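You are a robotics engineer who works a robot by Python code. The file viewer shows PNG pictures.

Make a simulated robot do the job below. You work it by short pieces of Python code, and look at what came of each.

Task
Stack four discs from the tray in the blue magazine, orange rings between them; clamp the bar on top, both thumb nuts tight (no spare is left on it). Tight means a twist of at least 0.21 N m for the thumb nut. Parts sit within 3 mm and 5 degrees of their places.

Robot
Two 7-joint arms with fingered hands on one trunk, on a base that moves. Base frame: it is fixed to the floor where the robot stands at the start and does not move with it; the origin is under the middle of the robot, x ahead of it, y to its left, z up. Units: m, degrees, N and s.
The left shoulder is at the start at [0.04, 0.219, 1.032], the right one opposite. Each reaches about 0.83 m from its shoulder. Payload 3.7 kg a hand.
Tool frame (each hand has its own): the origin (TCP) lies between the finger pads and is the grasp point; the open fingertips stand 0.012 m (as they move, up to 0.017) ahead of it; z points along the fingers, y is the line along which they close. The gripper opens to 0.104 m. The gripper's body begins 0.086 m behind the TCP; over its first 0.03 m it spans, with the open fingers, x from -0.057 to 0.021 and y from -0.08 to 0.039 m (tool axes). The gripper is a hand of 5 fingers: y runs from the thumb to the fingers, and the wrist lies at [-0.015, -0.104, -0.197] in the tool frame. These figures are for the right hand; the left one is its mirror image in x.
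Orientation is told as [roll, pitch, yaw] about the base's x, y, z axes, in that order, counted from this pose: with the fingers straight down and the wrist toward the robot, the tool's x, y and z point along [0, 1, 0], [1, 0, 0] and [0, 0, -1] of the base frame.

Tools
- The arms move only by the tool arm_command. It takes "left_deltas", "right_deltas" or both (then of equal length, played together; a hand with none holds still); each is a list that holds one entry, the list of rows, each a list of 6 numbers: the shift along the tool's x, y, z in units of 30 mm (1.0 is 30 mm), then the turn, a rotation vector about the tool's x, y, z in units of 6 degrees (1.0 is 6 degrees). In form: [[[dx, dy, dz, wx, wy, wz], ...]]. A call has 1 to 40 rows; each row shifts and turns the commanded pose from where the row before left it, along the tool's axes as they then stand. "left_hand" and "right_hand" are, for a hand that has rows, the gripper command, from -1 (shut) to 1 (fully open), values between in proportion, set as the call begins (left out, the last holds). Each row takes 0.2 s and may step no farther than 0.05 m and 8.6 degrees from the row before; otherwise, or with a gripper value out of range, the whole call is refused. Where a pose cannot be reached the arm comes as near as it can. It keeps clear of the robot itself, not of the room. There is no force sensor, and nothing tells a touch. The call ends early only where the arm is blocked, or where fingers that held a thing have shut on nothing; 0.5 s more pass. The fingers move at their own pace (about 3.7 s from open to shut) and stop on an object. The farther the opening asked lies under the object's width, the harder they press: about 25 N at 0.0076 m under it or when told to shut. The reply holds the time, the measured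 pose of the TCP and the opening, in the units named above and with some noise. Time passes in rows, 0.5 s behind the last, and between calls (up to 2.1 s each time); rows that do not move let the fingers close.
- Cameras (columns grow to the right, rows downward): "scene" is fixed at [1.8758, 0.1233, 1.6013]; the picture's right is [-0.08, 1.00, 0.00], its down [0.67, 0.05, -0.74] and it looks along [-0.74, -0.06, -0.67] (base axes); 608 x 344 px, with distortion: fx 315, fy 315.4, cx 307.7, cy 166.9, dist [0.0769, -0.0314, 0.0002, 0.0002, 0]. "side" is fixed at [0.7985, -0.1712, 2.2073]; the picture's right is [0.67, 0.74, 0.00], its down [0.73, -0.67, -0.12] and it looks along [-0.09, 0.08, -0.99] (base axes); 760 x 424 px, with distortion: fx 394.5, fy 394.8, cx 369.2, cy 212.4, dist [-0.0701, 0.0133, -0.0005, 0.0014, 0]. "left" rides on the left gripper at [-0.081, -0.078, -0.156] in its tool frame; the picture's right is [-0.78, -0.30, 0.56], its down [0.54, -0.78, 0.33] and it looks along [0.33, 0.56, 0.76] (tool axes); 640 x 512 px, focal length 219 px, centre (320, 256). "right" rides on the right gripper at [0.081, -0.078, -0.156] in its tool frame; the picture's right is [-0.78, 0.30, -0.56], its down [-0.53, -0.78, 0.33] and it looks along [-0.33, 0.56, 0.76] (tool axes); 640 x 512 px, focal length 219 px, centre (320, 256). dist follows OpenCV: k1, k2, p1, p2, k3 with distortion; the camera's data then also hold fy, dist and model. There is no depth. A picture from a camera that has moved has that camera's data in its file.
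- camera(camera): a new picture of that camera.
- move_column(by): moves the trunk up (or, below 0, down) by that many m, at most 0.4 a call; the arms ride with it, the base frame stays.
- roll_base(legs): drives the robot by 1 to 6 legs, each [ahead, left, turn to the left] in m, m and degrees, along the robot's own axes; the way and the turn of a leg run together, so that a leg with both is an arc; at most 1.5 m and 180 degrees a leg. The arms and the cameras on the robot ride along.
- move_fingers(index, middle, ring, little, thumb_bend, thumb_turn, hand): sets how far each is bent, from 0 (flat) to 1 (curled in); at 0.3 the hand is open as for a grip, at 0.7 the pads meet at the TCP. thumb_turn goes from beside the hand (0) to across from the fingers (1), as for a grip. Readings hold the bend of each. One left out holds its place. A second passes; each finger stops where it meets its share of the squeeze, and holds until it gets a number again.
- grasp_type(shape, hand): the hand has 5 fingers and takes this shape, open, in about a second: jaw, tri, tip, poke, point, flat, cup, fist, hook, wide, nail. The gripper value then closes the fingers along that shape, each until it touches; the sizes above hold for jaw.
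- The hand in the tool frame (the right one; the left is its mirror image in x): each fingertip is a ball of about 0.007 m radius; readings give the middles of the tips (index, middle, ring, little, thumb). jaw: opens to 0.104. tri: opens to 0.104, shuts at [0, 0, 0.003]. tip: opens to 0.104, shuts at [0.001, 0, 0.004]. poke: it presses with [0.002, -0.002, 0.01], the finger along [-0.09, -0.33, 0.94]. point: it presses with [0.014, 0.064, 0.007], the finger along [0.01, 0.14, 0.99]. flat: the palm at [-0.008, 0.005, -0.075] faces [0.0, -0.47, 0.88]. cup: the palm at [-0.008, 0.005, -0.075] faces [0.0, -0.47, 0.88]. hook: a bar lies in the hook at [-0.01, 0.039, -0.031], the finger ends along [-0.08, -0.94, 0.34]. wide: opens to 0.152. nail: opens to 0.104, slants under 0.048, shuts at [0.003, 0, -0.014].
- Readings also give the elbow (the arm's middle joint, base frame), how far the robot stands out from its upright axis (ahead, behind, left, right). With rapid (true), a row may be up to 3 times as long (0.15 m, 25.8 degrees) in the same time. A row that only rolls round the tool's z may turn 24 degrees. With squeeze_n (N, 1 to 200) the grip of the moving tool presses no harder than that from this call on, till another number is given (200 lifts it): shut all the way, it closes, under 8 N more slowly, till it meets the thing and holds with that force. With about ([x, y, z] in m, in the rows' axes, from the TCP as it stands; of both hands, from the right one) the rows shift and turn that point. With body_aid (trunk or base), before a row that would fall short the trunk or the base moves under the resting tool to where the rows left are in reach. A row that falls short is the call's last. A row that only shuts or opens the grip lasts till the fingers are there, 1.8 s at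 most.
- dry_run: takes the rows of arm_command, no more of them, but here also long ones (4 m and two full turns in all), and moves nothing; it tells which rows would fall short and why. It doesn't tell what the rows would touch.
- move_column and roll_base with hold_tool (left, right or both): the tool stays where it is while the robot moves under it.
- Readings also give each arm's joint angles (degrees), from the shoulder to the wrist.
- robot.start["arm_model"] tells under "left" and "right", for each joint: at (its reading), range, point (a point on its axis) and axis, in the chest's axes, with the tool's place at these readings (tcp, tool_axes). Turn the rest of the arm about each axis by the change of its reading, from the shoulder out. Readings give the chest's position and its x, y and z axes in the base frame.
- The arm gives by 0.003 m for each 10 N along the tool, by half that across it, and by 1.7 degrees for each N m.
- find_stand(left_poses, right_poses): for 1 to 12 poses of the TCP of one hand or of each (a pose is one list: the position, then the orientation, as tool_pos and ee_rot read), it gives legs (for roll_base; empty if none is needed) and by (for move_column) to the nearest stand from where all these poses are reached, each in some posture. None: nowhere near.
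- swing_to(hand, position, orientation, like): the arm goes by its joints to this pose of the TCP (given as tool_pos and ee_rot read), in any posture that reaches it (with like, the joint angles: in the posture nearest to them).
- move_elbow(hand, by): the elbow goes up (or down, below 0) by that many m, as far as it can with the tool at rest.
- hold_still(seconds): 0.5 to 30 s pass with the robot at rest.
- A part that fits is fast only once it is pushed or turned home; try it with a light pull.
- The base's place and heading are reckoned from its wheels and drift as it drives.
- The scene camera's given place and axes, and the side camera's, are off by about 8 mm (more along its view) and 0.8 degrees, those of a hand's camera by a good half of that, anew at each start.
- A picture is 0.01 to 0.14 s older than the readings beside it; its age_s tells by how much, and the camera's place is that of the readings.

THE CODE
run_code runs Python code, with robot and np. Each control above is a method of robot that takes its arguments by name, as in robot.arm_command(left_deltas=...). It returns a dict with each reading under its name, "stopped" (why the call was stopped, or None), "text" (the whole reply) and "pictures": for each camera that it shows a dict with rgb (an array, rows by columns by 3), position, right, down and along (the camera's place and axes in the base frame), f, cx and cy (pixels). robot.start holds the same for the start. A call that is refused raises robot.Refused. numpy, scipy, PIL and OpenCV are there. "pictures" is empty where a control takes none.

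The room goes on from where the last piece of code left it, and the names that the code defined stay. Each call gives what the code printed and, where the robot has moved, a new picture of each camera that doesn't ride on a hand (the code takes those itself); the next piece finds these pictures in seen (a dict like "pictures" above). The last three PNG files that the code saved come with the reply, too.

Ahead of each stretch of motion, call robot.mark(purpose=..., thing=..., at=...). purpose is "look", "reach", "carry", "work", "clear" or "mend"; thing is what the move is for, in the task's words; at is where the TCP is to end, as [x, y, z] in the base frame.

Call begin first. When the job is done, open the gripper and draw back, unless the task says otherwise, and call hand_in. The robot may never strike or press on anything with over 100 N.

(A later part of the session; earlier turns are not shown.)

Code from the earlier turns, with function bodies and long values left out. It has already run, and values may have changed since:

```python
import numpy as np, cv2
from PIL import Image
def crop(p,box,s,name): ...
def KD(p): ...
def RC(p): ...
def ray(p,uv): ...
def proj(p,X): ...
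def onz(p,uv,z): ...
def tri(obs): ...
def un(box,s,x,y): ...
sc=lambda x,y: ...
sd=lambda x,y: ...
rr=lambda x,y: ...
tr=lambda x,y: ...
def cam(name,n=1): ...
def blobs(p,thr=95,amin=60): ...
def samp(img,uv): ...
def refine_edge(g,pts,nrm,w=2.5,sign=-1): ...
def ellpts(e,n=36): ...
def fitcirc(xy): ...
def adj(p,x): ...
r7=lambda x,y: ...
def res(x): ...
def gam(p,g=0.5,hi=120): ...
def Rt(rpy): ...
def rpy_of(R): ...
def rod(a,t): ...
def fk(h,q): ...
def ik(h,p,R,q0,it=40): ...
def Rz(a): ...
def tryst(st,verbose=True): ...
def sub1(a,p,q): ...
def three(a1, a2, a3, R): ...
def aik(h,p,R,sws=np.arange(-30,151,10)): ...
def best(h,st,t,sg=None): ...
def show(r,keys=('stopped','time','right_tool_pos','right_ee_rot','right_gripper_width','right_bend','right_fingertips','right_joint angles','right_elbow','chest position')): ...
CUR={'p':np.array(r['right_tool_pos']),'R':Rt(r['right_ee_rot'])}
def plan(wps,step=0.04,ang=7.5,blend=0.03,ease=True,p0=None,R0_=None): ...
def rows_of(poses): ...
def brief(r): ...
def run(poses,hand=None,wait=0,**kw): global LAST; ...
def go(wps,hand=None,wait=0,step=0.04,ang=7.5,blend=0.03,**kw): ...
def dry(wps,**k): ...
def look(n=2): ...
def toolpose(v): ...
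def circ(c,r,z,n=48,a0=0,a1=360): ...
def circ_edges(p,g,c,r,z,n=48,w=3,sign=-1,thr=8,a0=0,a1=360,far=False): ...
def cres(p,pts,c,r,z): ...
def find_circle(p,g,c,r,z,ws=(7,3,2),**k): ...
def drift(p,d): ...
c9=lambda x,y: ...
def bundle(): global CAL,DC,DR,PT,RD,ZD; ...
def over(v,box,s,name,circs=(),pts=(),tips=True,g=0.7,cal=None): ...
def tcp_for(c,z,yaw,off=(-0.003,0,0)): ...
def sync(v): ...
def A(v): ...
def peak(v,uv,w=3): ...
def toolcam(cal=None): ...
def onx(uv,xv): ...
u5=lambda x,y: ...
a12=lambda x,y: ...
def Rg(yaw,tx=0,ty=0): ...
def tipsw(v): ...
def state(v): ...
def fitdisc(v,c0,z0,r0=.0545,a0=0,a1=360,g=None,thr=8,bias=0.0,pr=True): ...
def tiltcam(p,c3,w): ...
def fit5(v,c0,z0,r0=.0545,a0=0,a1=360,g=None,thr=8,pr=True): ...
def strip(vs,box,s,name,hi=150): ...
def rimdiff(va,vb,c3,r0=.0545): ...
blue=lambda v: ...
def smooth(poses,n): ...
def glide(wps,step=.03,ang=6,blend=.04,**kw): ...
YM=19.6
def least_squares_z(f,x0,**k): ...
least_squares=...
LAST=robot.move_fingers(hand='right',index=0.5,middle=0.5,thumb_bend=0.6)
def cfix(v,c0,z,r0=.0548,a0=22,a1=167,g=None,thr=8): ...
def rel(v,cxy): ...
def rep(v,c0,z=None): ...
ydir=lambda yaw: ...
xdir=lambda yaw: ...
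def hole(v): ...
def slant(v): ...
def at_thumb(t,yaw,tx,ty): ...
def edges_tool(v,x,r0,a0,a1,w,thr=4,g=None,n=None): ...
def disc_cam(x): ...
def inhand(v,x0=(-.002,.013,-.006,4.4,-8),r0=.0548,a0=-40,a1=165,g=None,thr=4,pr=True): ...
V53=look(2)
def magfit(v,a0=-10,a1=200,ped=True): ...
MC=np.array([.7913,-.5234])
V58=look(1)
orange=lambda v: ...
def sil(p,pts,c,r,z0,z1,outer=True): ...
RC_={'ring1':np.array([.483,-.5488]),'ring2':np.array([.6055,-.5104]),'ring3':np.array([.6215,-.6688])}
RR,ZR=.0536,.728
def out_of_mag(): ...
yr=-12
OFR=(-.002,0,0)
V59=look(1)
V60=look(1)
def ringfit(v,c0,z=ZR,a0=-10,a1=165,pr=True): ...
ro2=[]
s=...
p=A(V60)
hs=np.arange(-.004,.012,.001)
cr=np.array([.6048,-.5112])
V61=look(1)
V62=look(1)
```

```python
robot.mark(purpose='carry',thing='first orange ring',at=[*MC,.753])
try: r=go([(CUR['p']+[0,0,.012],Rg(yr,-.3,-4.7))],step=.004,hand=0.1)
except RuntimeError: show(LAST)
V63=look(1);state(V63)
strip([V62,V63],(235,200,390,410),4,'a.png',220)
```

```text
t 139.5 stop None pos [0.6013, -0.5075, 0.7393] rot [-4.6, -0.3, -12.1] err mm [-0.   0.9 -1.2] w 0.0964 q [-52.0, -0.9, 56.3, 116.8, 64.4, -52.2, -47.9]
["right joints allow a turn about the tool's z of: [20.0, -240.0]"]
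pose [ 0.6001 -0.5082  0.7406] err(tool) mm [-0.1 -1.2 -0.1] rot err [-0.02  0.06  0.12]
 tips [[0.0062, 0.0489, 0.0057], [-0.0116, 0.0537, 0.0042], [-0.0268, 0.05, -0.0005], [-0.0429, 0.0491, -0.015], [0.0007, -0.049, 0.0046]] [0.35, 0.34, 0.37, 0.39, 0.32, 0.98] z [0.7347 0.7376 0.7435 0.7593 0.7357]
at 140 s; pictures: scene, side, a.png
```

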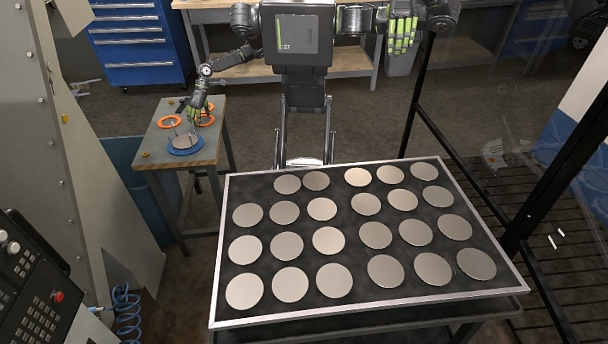

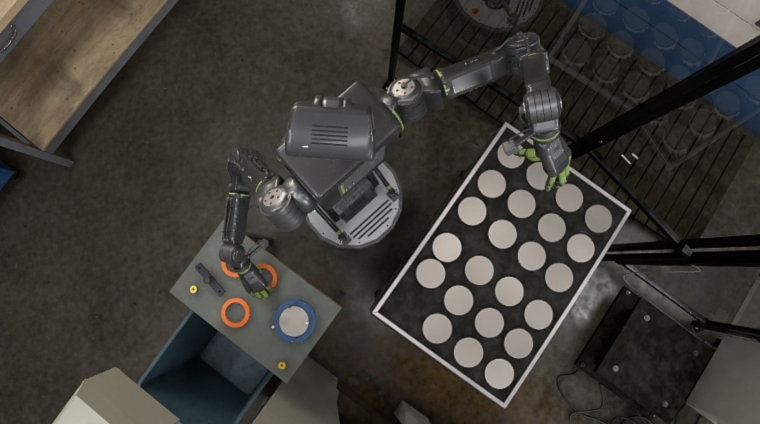

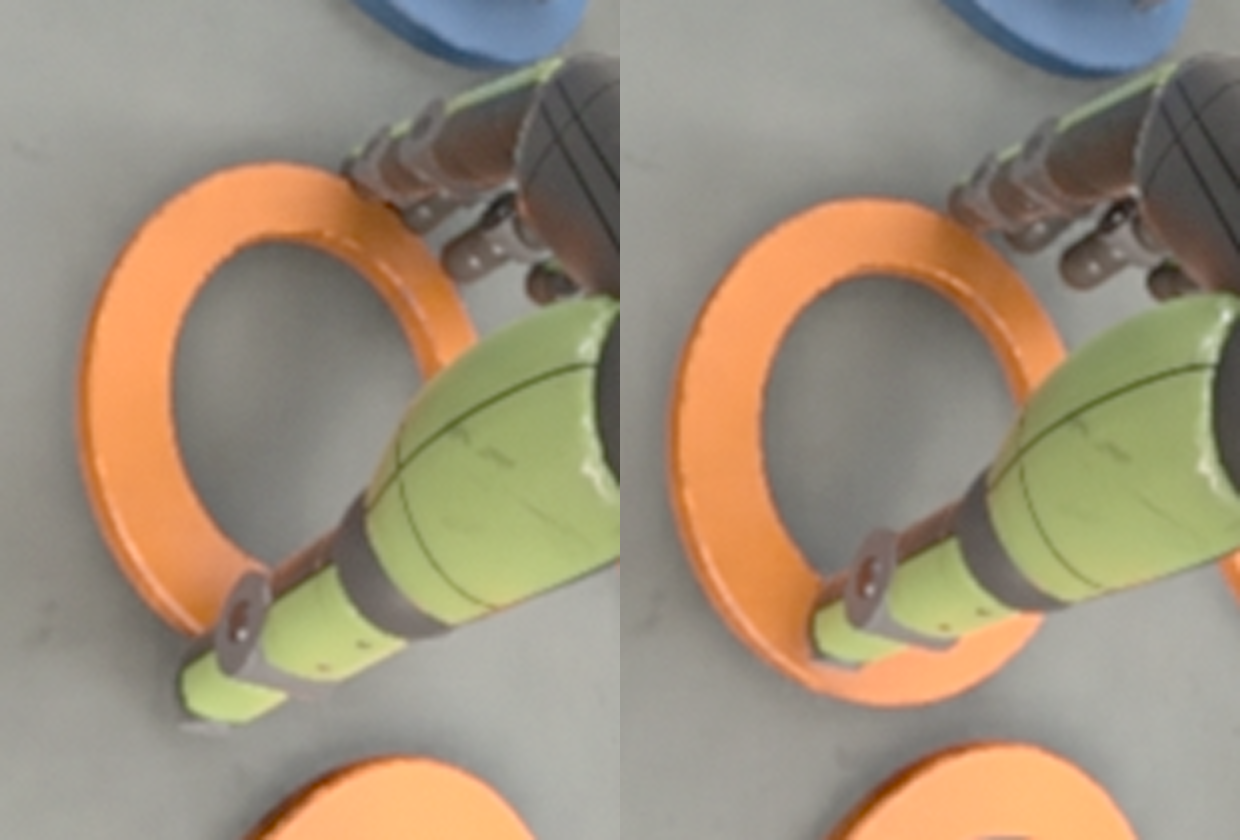

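```python
RR,RI,ZR,ZT=.0544,.037,.727,.7208
sat=lambda v:(v['rgb'][...,0]-v['rgb'][...,2])/(v['rgb'][...,0]+v['rgb'][...,2]+5)*200*(v['rgb'][...,0]>1.25*v['rgb'][...,1])
def ringfit(v,c0,z=ZR,ao=(20,165),ai=(-40,150),pr=True):
    p=A(v);yaw=rpy_of(toolpose(v)[1])[2];g=orange(v);c0=np.array(c0,float)
    for w in(8,4,3):
        po=circ_edges(p,g,c0,RR+.0005,z-.002,a0=yaw+ao[0],a1=yaw+ao[1],n=72,thr=12,w=w);pi=circ_edges(p,g,c0,RI-.001,z-.003,sign=1,a0=yaw+ai[0],a1=yaw+ai[1],n=72,thr=12,w=w)
        s=least_squares(lambda x:np.r_[sil(p,po,x,RR,z-.005,z),sil(p,pi,x,RI,z-.005,z,False)],c0,x_scale=.001,loss='cauchy',f_scale=.7);c0=s.x
    if pr: print('ring',s.x,'res',np.median(np.abs(s.fun)).round(2),'rel',(rel(v,s.x)*1e3).round(1))
    return s.x
cr=ringfit(V63,cr)
RB=.0457
robot.mark(purpose='mend',thing='first orange ring',at=[*(cr+RB*ydir(yr)[:2]),.72])
r=go([(np.r_[CUR['p'][:2],.752],Rg(yr,0,-3)),(np.r_[cr+RB*ydir(yr)[:2],.755],Rg(yr))],step=.02,blend=.008)
LAST=robot.grasp_type(shape='nail',hand='right');show(LAST)
r=run([],hand=2*.030/.104-1,wait=2);show(r)
V64=look(1);state(V64);ringfit(V64,cr,ao=(20,250),ai=(20,250))
over(V64,(160,200,420,500),4,'a.png',g=.8);crop(cam('scene',2),(165,70,235,140),12,'b.png')
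```

```text
ring [ 0.5927 -0.5116] res 0.5 rel [-4.8 -6.5]
t 140.7 stop stopped in row 3 (right hand): the held thing left the tool; the commanded pose is now the measured one pos [0.6185, -0.5151, 0.752] rot [-1.5, -0.1, -12.1] err mm [-18.9   6.   -3. ] w 0.0889 q [-51.1, 3.5, 57.1, 116.8, 65.3, -55.9, -42.6]
["right joints allow a turn about the tool's z of: [30.0, -220.0]", 'stopped in row 3 (right hand): the held thing left the tool; the commanded pose is now the measured one']
Traceback (most recent call last):
  File "code76", line 14, in <module>
    r=go([(np.r_[CUR['p'][:2],.752],Rg(yr,0,-3)),(np.r_[cr+RB*ydir(yr)[:2],.755],Rg(yr))],step=.02,blend=.008)
  File "code13", line 45, in go
    def go(wps,hand=None,wait=0,step=0.04,ang=7.5,blend=0.03,**kw): return run(plan(wps,step,ang,blend),hand,wait,**kw)
                                                                           ~~~^^^^^^^^^^^^^^^^^^^^^^^^^^^^^^^^^^^^^^^^^
  File "code13", line 43, in run
    if r['stopped']: raise RuntimeError(r['stopped'])
                     ^^^^^^^^^^^^^^^^^^^^^^^^^^^^^^^^
RuntimeError: stopped in row 3 (right hand): the held thing left the tool; the commanded pose is now the measured one
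at 141 s; pictures: scene, side
```

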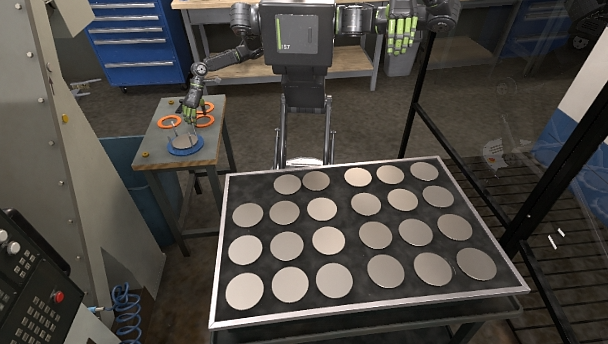

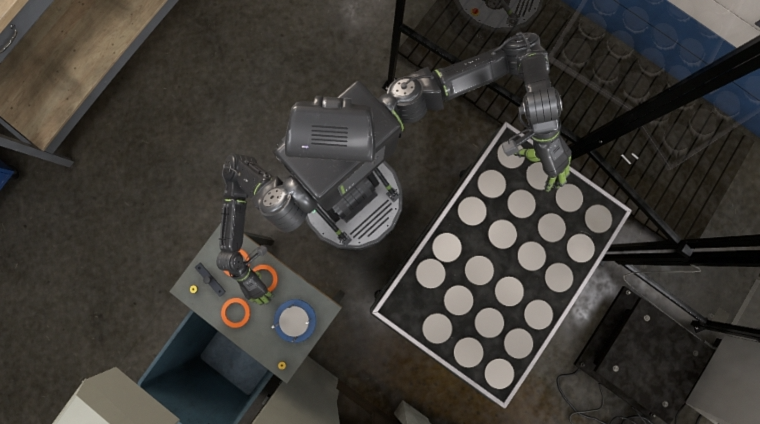

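```python
V64=look(1);p,R=toolpose(V64);CUR['p']=(p+np.array(LAST['right_tool_pos']))/2;CUR['R']=R
def ring_side(c0,z=ZR):
    s2=cam('side',1);p=A(s2);f=find_circle(p,orange(s2),c0,RR,z-.003,thr=20,ws=(4,3,2),n=72);print('side',f[0],f[1],len(f[2]));return f[0]
ring_side(cr);cr=ringfit(V64,cr,ao=(-20,170),ai=(-30,160))
LAST=robot.grasp_type(shape='nail',hand='right');show(LAST)
r=go([(np.r_[cr+RB*ydir(yr)[:2],.745],Rg(yr))],step=.002,hand=2*.030/.104-1,wait=1);show(r)
V65=look(1);state(V65);ringfit(V65,cr,ao=(20,250),ai=(20,250))
over(V65,(160,200,420,500),4,'a.png',g=.8);crop(cam('scene',2),(165,70,235,140),12,'b.png')
```

```text
side [ 0.5988 -0.5121] 0.05421417787754822 40
ring [ 0.5982 -0.512 ] res 0.73 rel [ -0.8 -21. ]
stopped None
time 141.6
right_tool_pos [0.6199, -0.514, 0.7523]
right_ee_rot [-1.5, -0.2, -12.1]
right_gripper_width 0.093
right_bend [0.31, 0.9, 0.93, 0.93, 0.34, 0.97]
right_fingertips [[0.0007, 0.0584, 0.0018], [-0.0095, -0.0036, -0.0432], [-0.0247, -0.0068, -0.0517], [-0.0368, -0.0087, -0.0565], [0.0002, -0.0586, 0.0015]]
right_joint angles [-51.1, 3.4, 57.1, 116.8, 65.4, -55.8, -42.7]
right_elbow [0.3251, -0.2826, 0.984]
chest position [0.524, -0.027, 1.1917]
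t 145.2 stop None pos [0.6426, -0.521, 0.7443] rot [-0.1, 0.3, -12.0] err mm [-0.3  0.5 -0.7] w 0.0294 q [-47.8, 6.9, 55.3, 114.3, 63.2, -56.9, -39.3]
["right joints allow a turn about the tool's z of: [40.0, -260.0]"]
stopped None
time 145.2
right_tool_pos [0.6426, -0.521, 0.7443]
right_ee_rot [-0.1, 0.3, -12.0]
right_gripper_width 0.0294
right_bend [0.7, 0.93, 0.95, 0.96, 0.5, 1.0]
right_fingertips [[0.0023, 0.0217, -0.0123], [-0.0095, -0.004, -0.0476], [-0.0245, -0.0066, -0.0549], [-0.0355, -0.0087, -0.062], [0.0016, -0.0231, -0.0146]]
right_joint angles [-47.8, 6.9, 55.3, 114.3, 63.2, -56.9, -39.3]
right_elbow [0.3386, -0.2997, 0.971]
chest position [0.5242, -0.0272, 1.1916]
pose [ 0.6431 -0.5216  0.7457] err(tool) mm [-0.1  0.3 -0.7] rot err [ 0.18 -0.22  0.13]
 tips [[0.0023, 0.0217, -0.0123], [-0.0095, -0.004, -0.0476], [-0.0245, -0.0066, -0.0549], [-0.0355, -0.0087, -0.062], [0.0016, -0.0231, -0.0146]] [0.7, 0.93, 0.95, 0.96, 0.5, 1.0] z [0.7579 0.7933 0.8007 0.8078 0.7603]
ring [ 0.5981 -0.513 ] res 0.77 rel [ -1.1 -45.8]
at 145 s; pictures: scene, side, a.png, b.png
```

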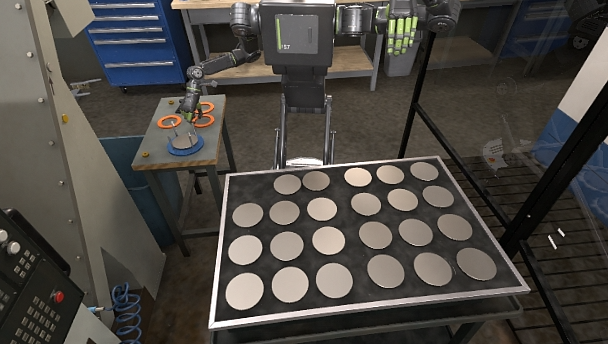

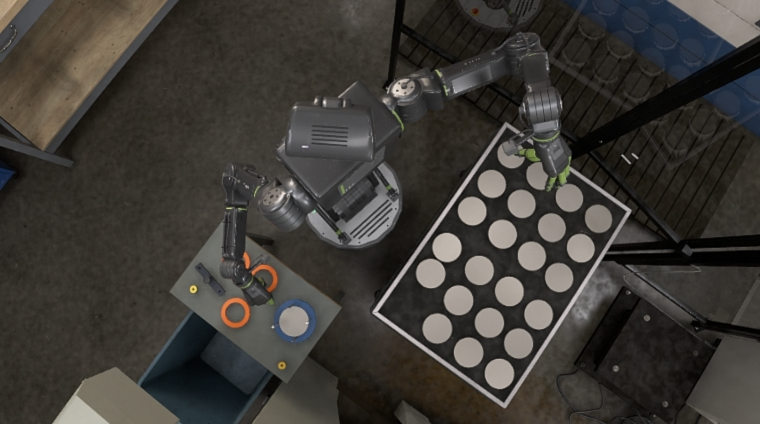

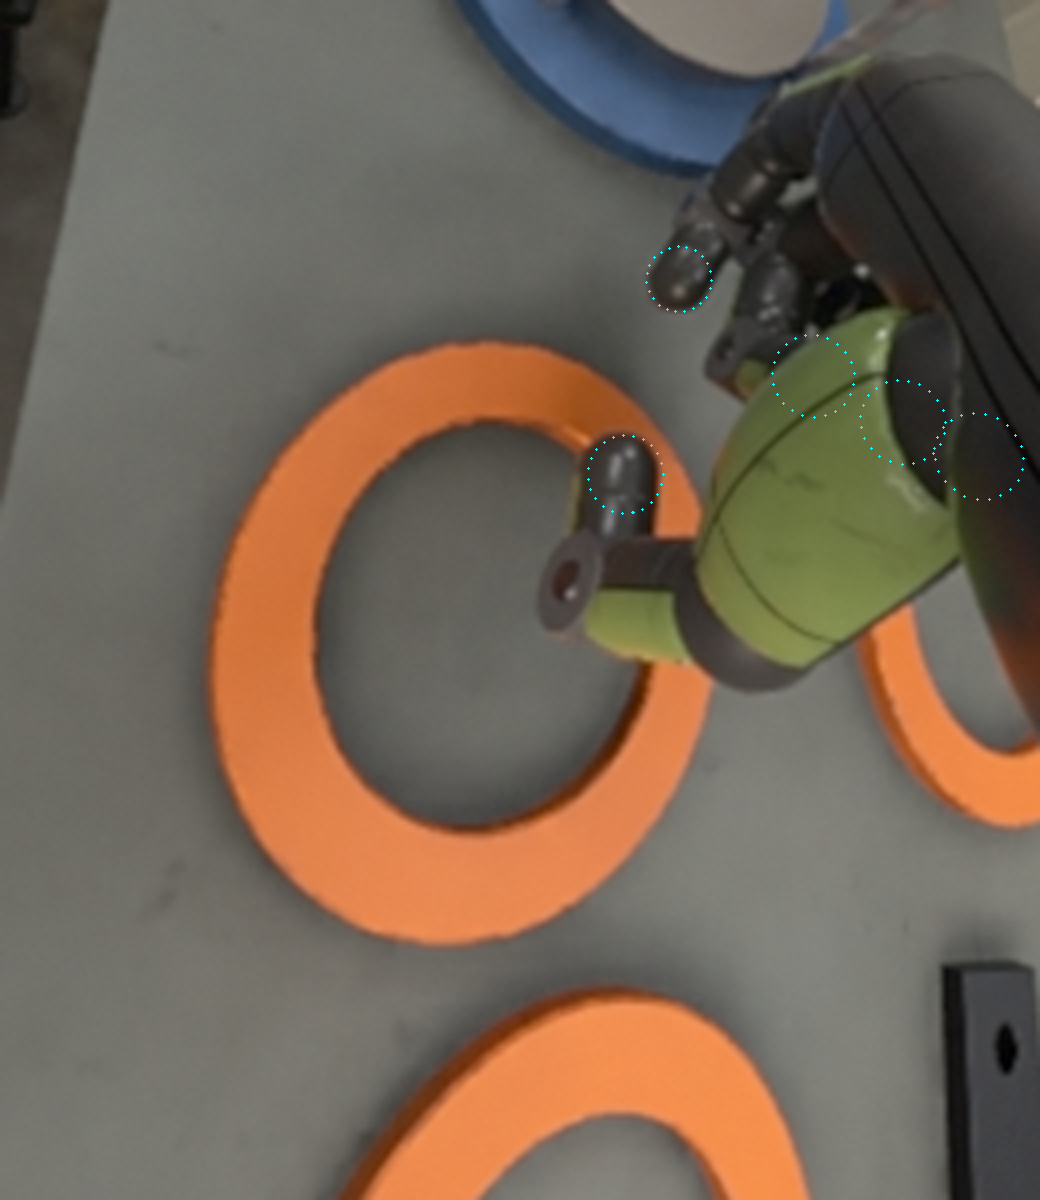

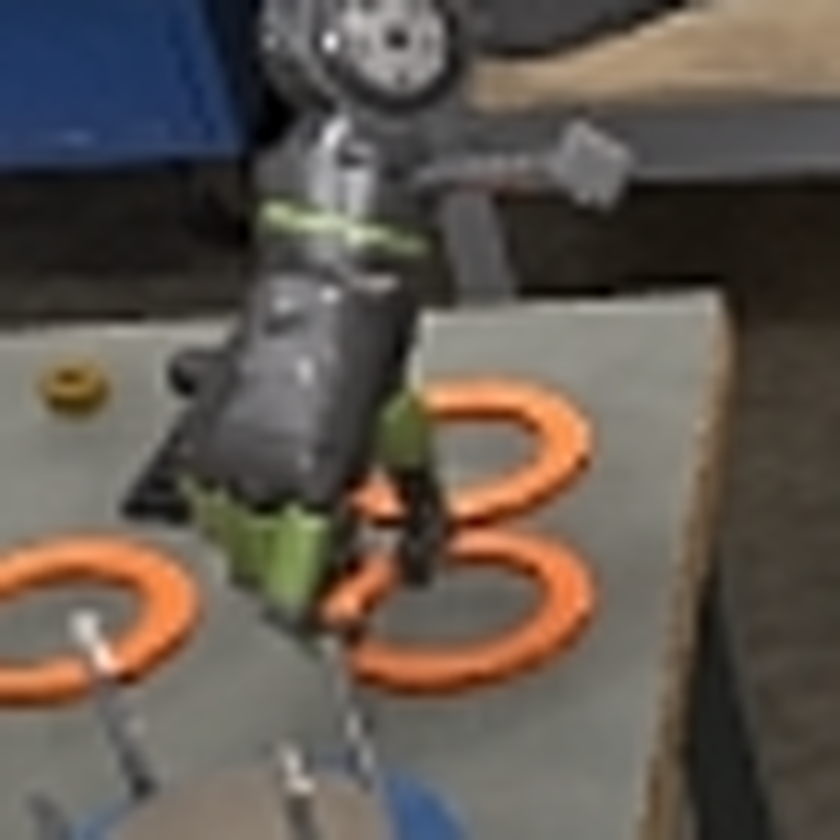

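```python
cr=np.array([.5981,-.5127]);OFN=(.002,-.0464,0)
r=go([(tcp_for(cr,.7152,yr,OFN),Rg(yr))],step=.008);V66=look(1);state(V66)
r=run([],hand=-1,wait=1,squeeze_n=5);V67=look(1);state(V67);ringfit(V67,cr,ao=(20,250),ai=(20,250))
strip([V66,V67],(220,230,370,440),4,'a.png',220);strip([V66,V67],(290,245,360,335),8,'b.png',200)
```

```text
t 146.5 stop None pos [0.6422, -0.5242, 0.7146] rot [-0.1, 0.3, -12.0] err mm [-0.9  0.1 -0.6] w 0.0294 q [-45.8, 6.9, 53.0, 108.9, 63.2, -53.8, -43.2]
["right joints allow a turn about the tool's z of: [40.0, -210.0]"]
pose [ 0.6437 -0.5247  0.7159] err(tool) mm [-0.3  0.7 -0.7] rot err [ 0.17 -0.09  0.1 ]
 tips [[0.0023, 0.0217, -0.0123], [-0.0095, -0.004, -0.0476], [-0.0245, -0.0066, -0.0549], [-0.0355, -0.0087, -0.062], [0.0027, -0.0224, -0.0149]] [0.7, 0.93, 0.95, 0.96, 0.5, 1.0] z [0.7281 0.7635 0.7709 0.778  0.7309]
t 148.4 stop None pos [0.6419, -0.5235, 0.7164] rot [-0.2, 0.3, -12.1] err mm [-1.2  0.8  1.2] w 0.0088 q [-45.8, 6.9, 53.1, 109.1, 63.1, -53.9, -43.0]
["right joints allow a turn about the tool's z of: [40.0, -210.0]"]
pose [ 0.6422 -0.5241  0.7182] err(tool) mm [-0.  -0.9 -3. ] rot err [ 0.22 -0.19  0.17]
 tips [[0.004, 0.0073, -0.0126], [-0.0089, -0.0034, -0.0517], [-0.0253, -0.0072, -0.0603], [-0.036, -0.0076, -0.0663], [0.0017, -0.0171, -0.0142]] [0.75, 0.96, 0.98, 0.99, 0.5, 1.0] z [0.7307 0.7699 0.7786 0.7846 0.7324]
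ring [ 0.5929 -0.5137] res 0.69 rel [ -0.2 -50.4]
at 148 s; pictures: scene, side, a.png, b.png
```

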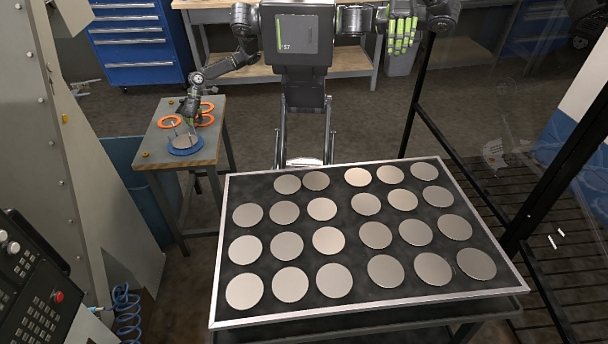

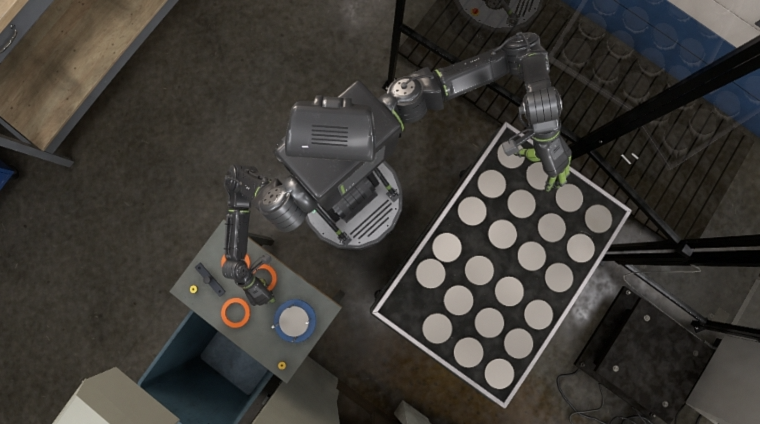

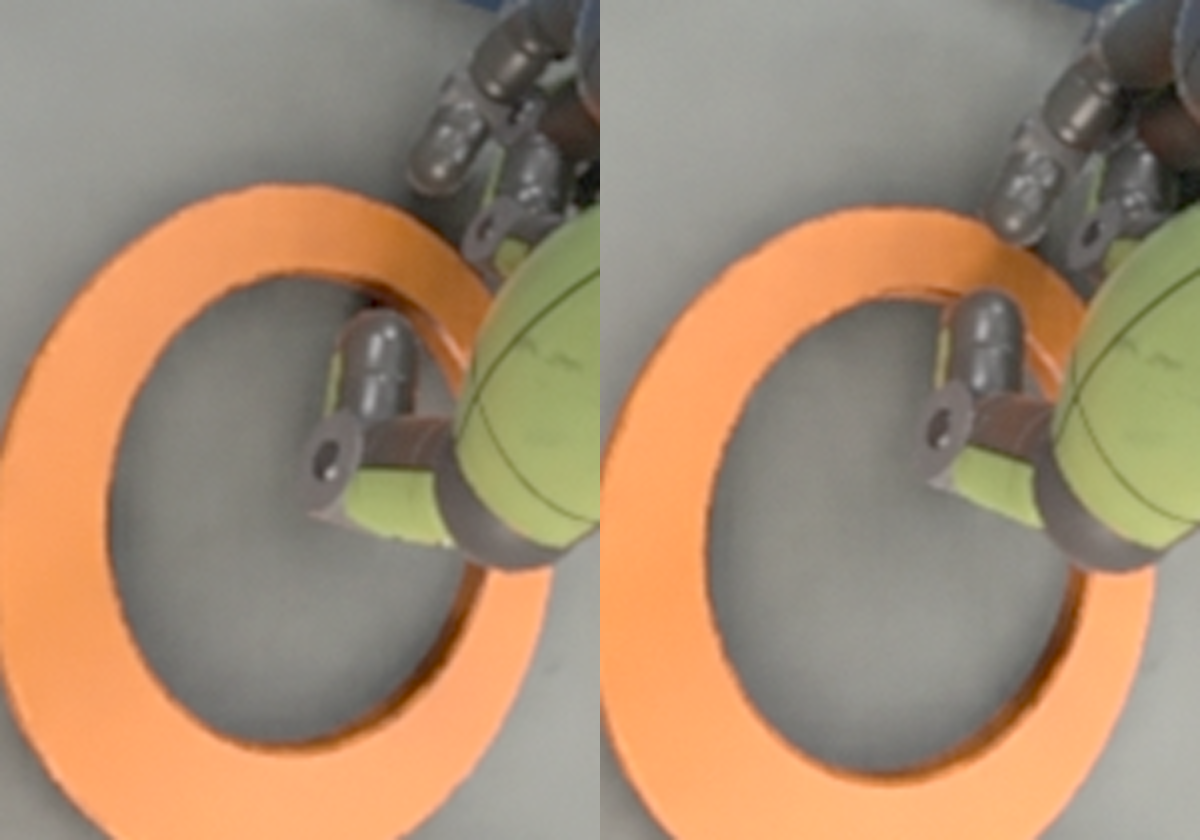

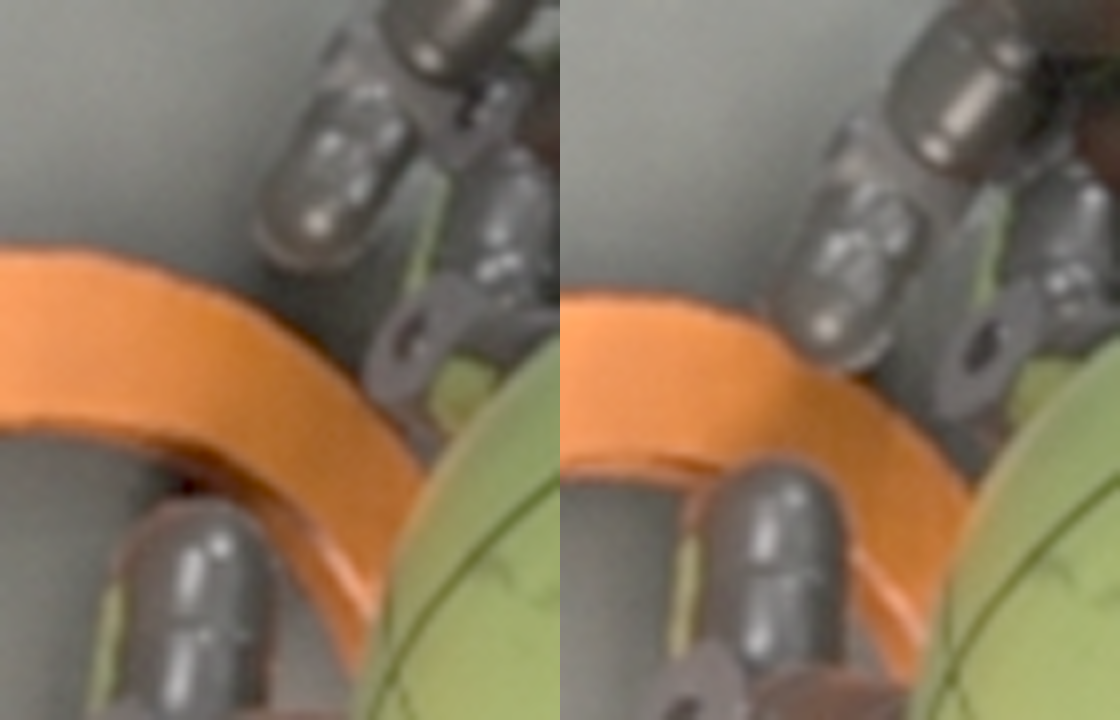

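```python
import inspect
robot.mark(purpose='carry',thing='orange ring',at=[0.837,-0.503,0.7405])
p=CUR['p'].copy();R=CUR['R'].copy()
r=run([(p+[0,0,z],R) for z in(.003,.008,.014,.018)])
V68=look();state(V68)
strip([V67,V68],(180,130,480,400),2.5,'a.png',255)
```

```text
t 149.9 stop None pos [0.644, -0.524, 0.7323] rot [-0.1, 0.3, -12.0] err mm [ 0.9  0.3 -0.9] w 0.0091 q [-47.0, 7.3, 54.2, 111.9, 63.2, -55.5, -40.7]
["right joints allow a turn about the tool's z of: [40.0, -210.0]"]
pose [ 0.6438 -0.5237  0.7336] err(tool) mm [ 0.7  0.5 -0.4] rot err [ 0.25 -0.2   0.1 ]
 tips [[0.004, 0.0073, -0.0126], [-0.0088, -0.003, -0.0567], [-0.0247, -0.005, -0.0636], [-0.0366, -0.0053, -0.0688], [0.0017, -0.0171, -0.0142]] [0.75, 1.0, 1.0, 1.0, 0.5, 1.0] z [0.7461 0.7903 0.7973 0.8025 0.7478]
at 150 s; pictures: scene, side, a.png
```

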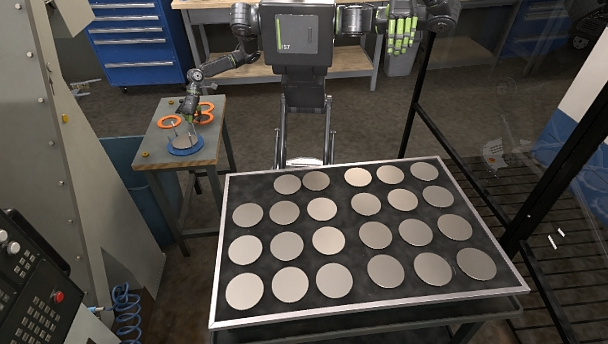

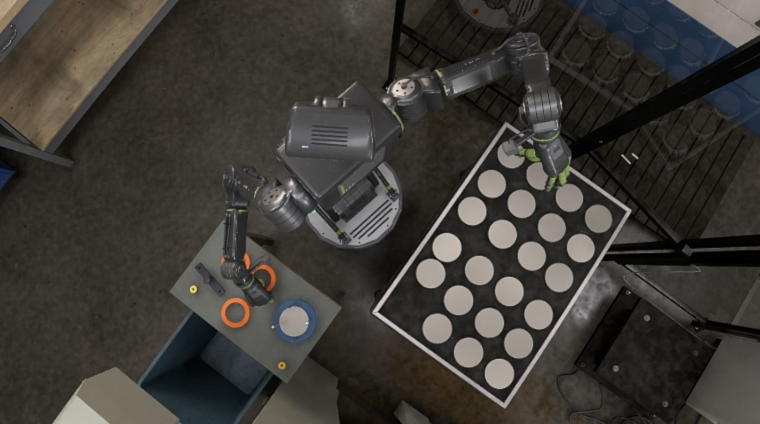

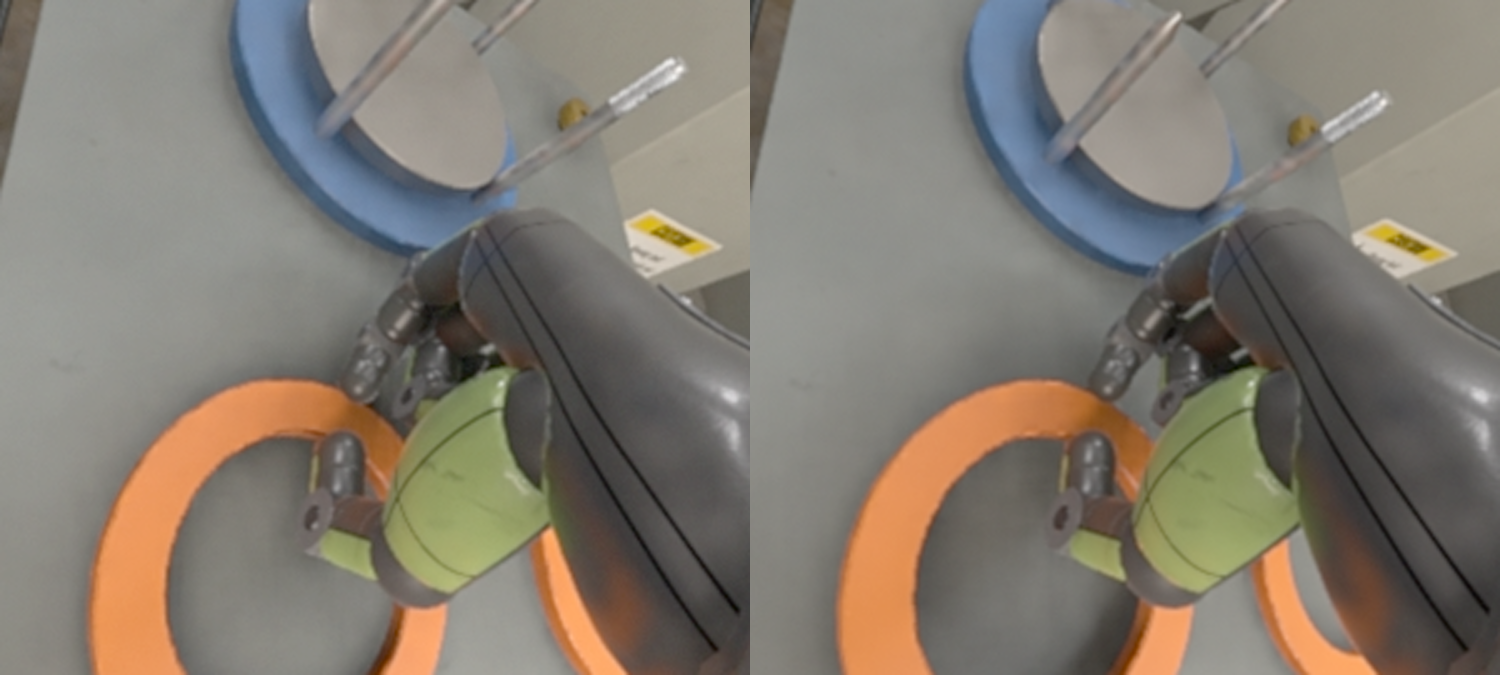

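```python
def ringhand(v,x0=(0,-.050,-.010,0,0),ao=(15,260),pr=True):
    x=np.array(x0,float);g=orange(v)
    for w in(8,4,3):
        p=disc_cam(x)
        po=circ_edges(p,g,np.zeros(2),RR+.0005,-.002,a0=ao[0],a1=ao[1],n=72,thr=12,w=w);pi=circ_edges(p,g,np.zeros(2),RI-.001,-.003,sign=1,a0=ao[0]+15,a1=ao[1],n=72,thr=12,w=w)
        s=least_squares(lambda x:np.r_[sil(disc_cam(x),po,np.zeros(2),RR,-.005,0),sil(disc_cam(x),pi,np.zeros(2),RI,-.005,0,False)],x,x_scale=[.001]*3+[1,1],loss='cauchy',f_scale=.7);x=s.x
    if pr: print('ring in hand',(x[:3]*1e3).round(1),x[3:].round(1),len(po),len(pi),np.median(np.abs(s.fun)).round(2))
    return x
x67=ringhand(V67);x68=ringhand(V68)
Image.fromarray(V68['rgb'].astype(np.uint8)).save('a.png')
```

```text
ring in hand [ -0.1 -50.8  -7. ] [1.4 2.6] 72 66 0.56
ring in hand [ -0.8 -50.8  -3.9] [2.9 1.5] 72 72 0.52
at 150 s; pictures: a.png
```

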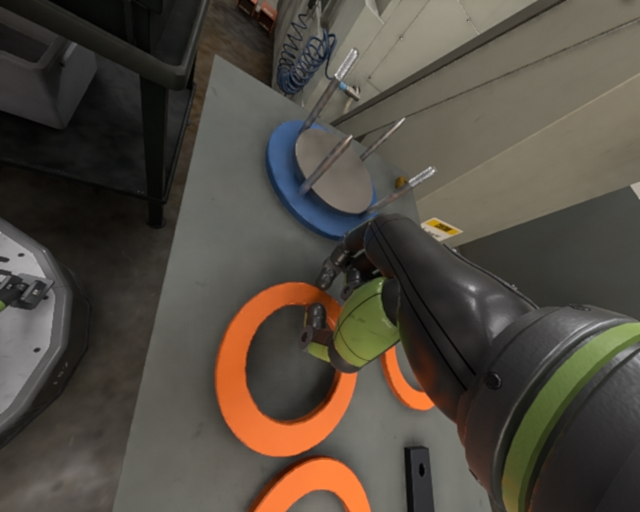

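```python
YR=23.6
OFR=(-.0004,-.0506,0)
h=tcp_for(MC,.834,YR,OFR);print(h)
w=[(CUR['p']+[.012,0,.105],Rg(-3,2.5,0),.025),(h,Rg(YR,2.5,0),.03)]
dry(w)
r=glide(w,blend=.05)
V69=look();state(V69);x69=ringhand(V69);magfit(V69)
strip([V69],(180,230,430,490),3.5,'a.png',255)
```

```text
[ 0.8375 -0.5028  0.834 ]
every row is in reach
right fingertips at the last pose, as now bent (base frame): [[0.844, -0.495, 0.847], [0.841, -0.511, 0.892], [0.846, -0.526, 0.899], [0.85, -0.538, 0.904], [0.821, -0.508, 0.849]]
t 153.1 stop None pos [0.8361, -0.5025, 0.8331] rot [0.2, 2.6, 23.7] err mm [-1.4  0.3 -0.9] w 0.0091 q [-26.4, 43.8, 37.3, 106.9, 72.0, -74.5, -37.2]
["right joints allow a turn about the tool's z of: [280.0, -160.0]"]
pose [ 0.8386 -0.5037  0.8343] err(tool) mm [-1.3  0.7 -0.3] rot err [ 0.17  0.27 -0.02]
 tips [[0.004, 0.0073, -0.0126], [-0.0088, -0.003, -0.0567], [-0.0247, -0.005, -0.0636], [-0.0366, -0.0053, -0.0688], [0.0017, -0.0171, -0.0142]] [0.75, 1.0, 1.0, 1.0, 0.5, 1.0] z [0.8465 0.891  0.8979 0.9031 0.8493]
ring in hand [ -0.8 -50.9  -3. ] [4.4 4. ] 72 72 0.71
mag [ 0.7919 -0.5256] 0.0786 72 0.13 rel [ -1.4 -51.6]
mag [ 0.8244 -0.5661] 0.0882 59 0.18 rel [-51.5 -38. ]
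at 153 s; pictures: scene, side, a.png
```

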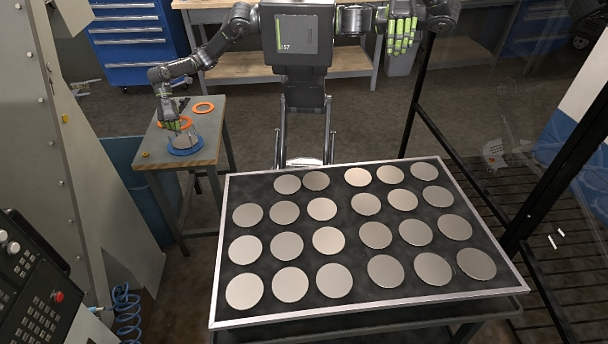

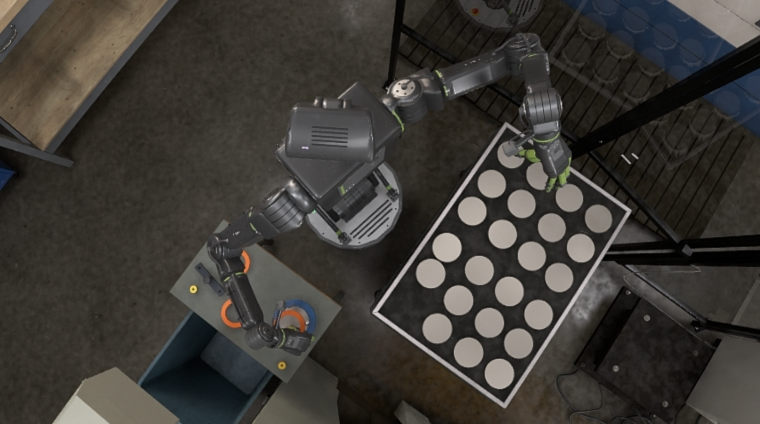

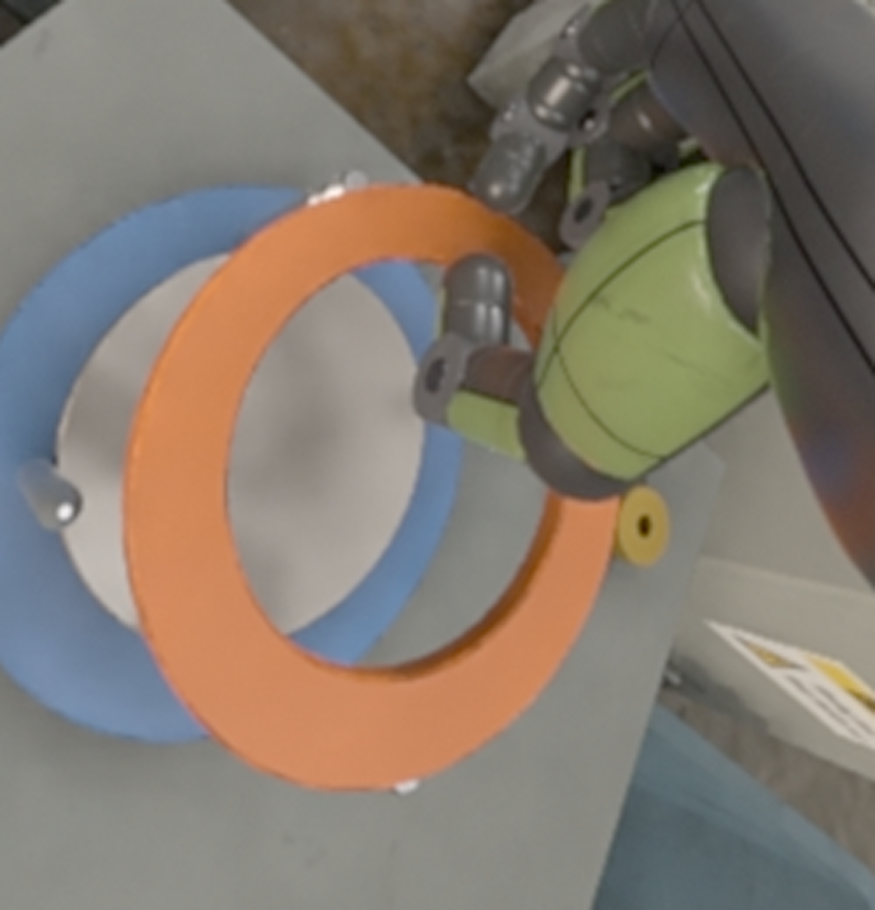

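```python
p=CUR['p']+[-.0005,-.001,0];R=Rg(YR,3.5,0)
r=run([(np.r_[p[:2],z],R) for z in(.831,.826,.820,.815)])
V70=look();state(V70);x70=ringhand(V70);magfit(V70,ped=False)
strip([V70],(180,230,430,490),3.5,'a.png',255)
```

```text
t 155.1 stop None pos [0.8364, -0.5027, 0.8172] rot [0.0, 3.2, 23.7] err mm [-0.6  1.1  2.2] w 0.0091 q [-26.3, 43.0, 35.4, 105.6, 70.5, -72.7, -38.4]
["right joints allow a turn about the tool's z of: [280.0, -160.0]"]
pose [ 0.8363 -0.5021  0.8163] err(tool) mm [ 1.8 -0.  -1.3] rot err [-0.22 -0.07  0.01]
 tips [[0.004, 0.0073, -0.0126], [-0.0088, -0.003, -0.0567], [-0.0247, -0.005, -0.0636], [-0.0366, -0.0053, -0.0688], [0.0017, -0.0171, -0.0142]] [0.75, 1.0, 1.0, 1.0, 0.5, 1.0] z [0.8285 0.8731 0.8801 0.8853 0.8315]
ring in hand [ -0.8 -50.9  -3.2] [4.5 3.8] 72 72 0.67
mag [ 0.7904 -0.5238] 0.0783 72 0.23 rel [ -1.5 -50.8]
at 155 s; pictures: scene, side, a.png
```

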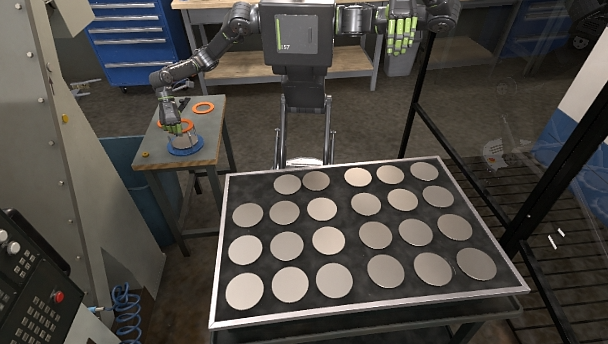

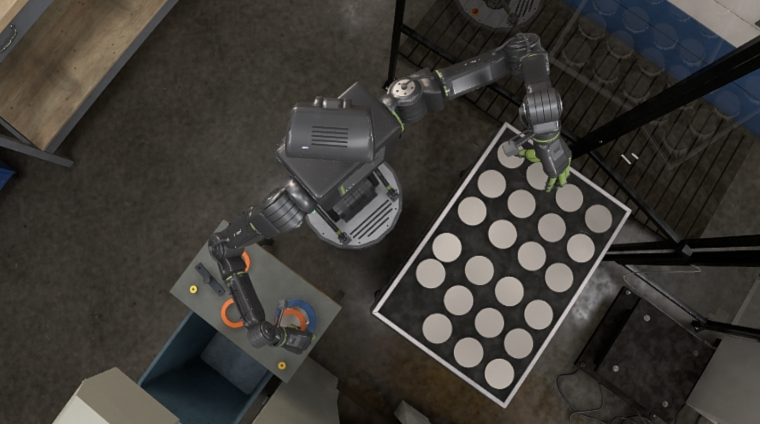

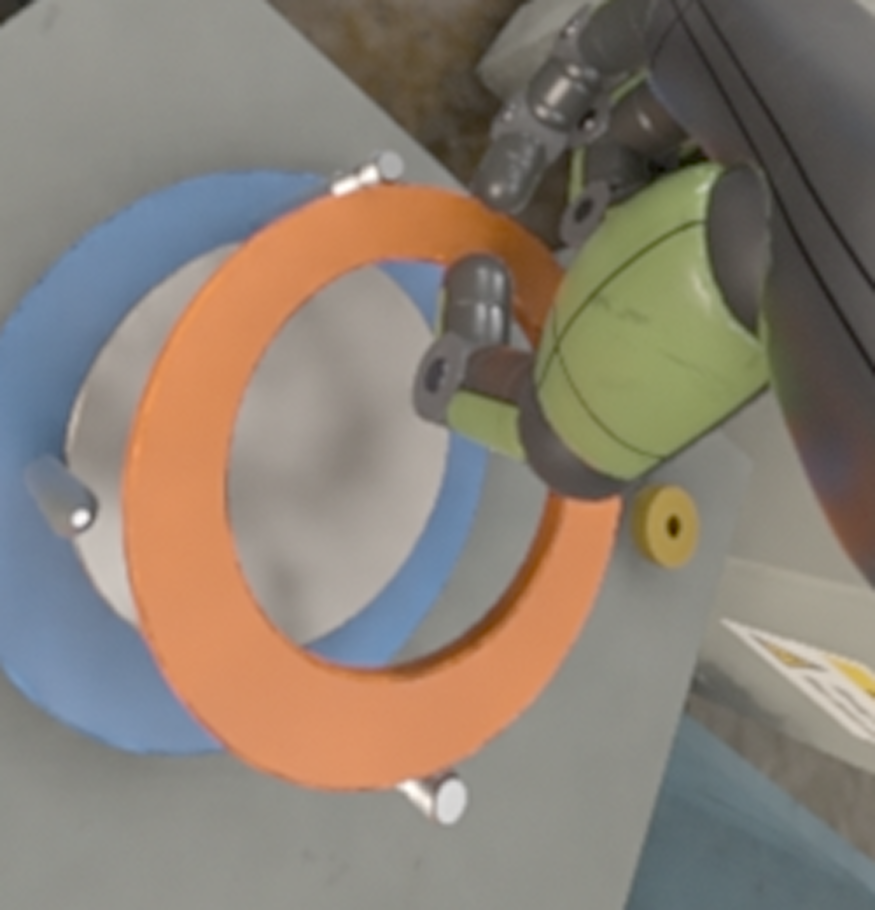

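```python
p=CUR['p']+[0,-.0003,0]
r=glide([(np.r_[p[:2],.7425],Rg(YR,3,0),.011)])
V71=look();state(V71);x71=ringhand(V71);magfit(V71,ped=False)
strip([V71],(180,230,430,490),3.5,'a.png',255)
```

```text
t 157.3 stop None pos [0.8369, -0.5042, 0.7427] rot [0.1, 3.2, 23.7] err mm [-0.1 -0.1  0.2] w 0.0091 q [-23.5, 38.9, 28.0, 96.0, 67.9, -64.9, -46.6]
["right joints allow a turn about the tool's z of: [270.0, -150.0]"]
pose [ 0.8377 -0.5033  0.7441] err(tool) mm [ 0.4  0.9 -1.7] rot err [ 0.26  0.09 -0.12]
 tips [[0.004, 0.0073, -0.0126], [-0.0088, -0.003, -0.0567], [-0.0247, -0.005, -0.0636], [-0.0366, -0.0053, -0.0688], [0.0017, -0.0171, -0.0142]] [0.75, 1.0, 1.0, 1.0, 0.5, 1.0] z [0.7563 0.8009 0.8078 0.813  0.7593]
ring in hand [ -0.4 -51.1  -6.2] [5.8 9.9] 56 70 0.6
mag [ 0.792  -0.5248] 0.0787 72 0.17 rel [ -1.3 -50.5]
at 157 s; pictures: scene, side, a.png
```

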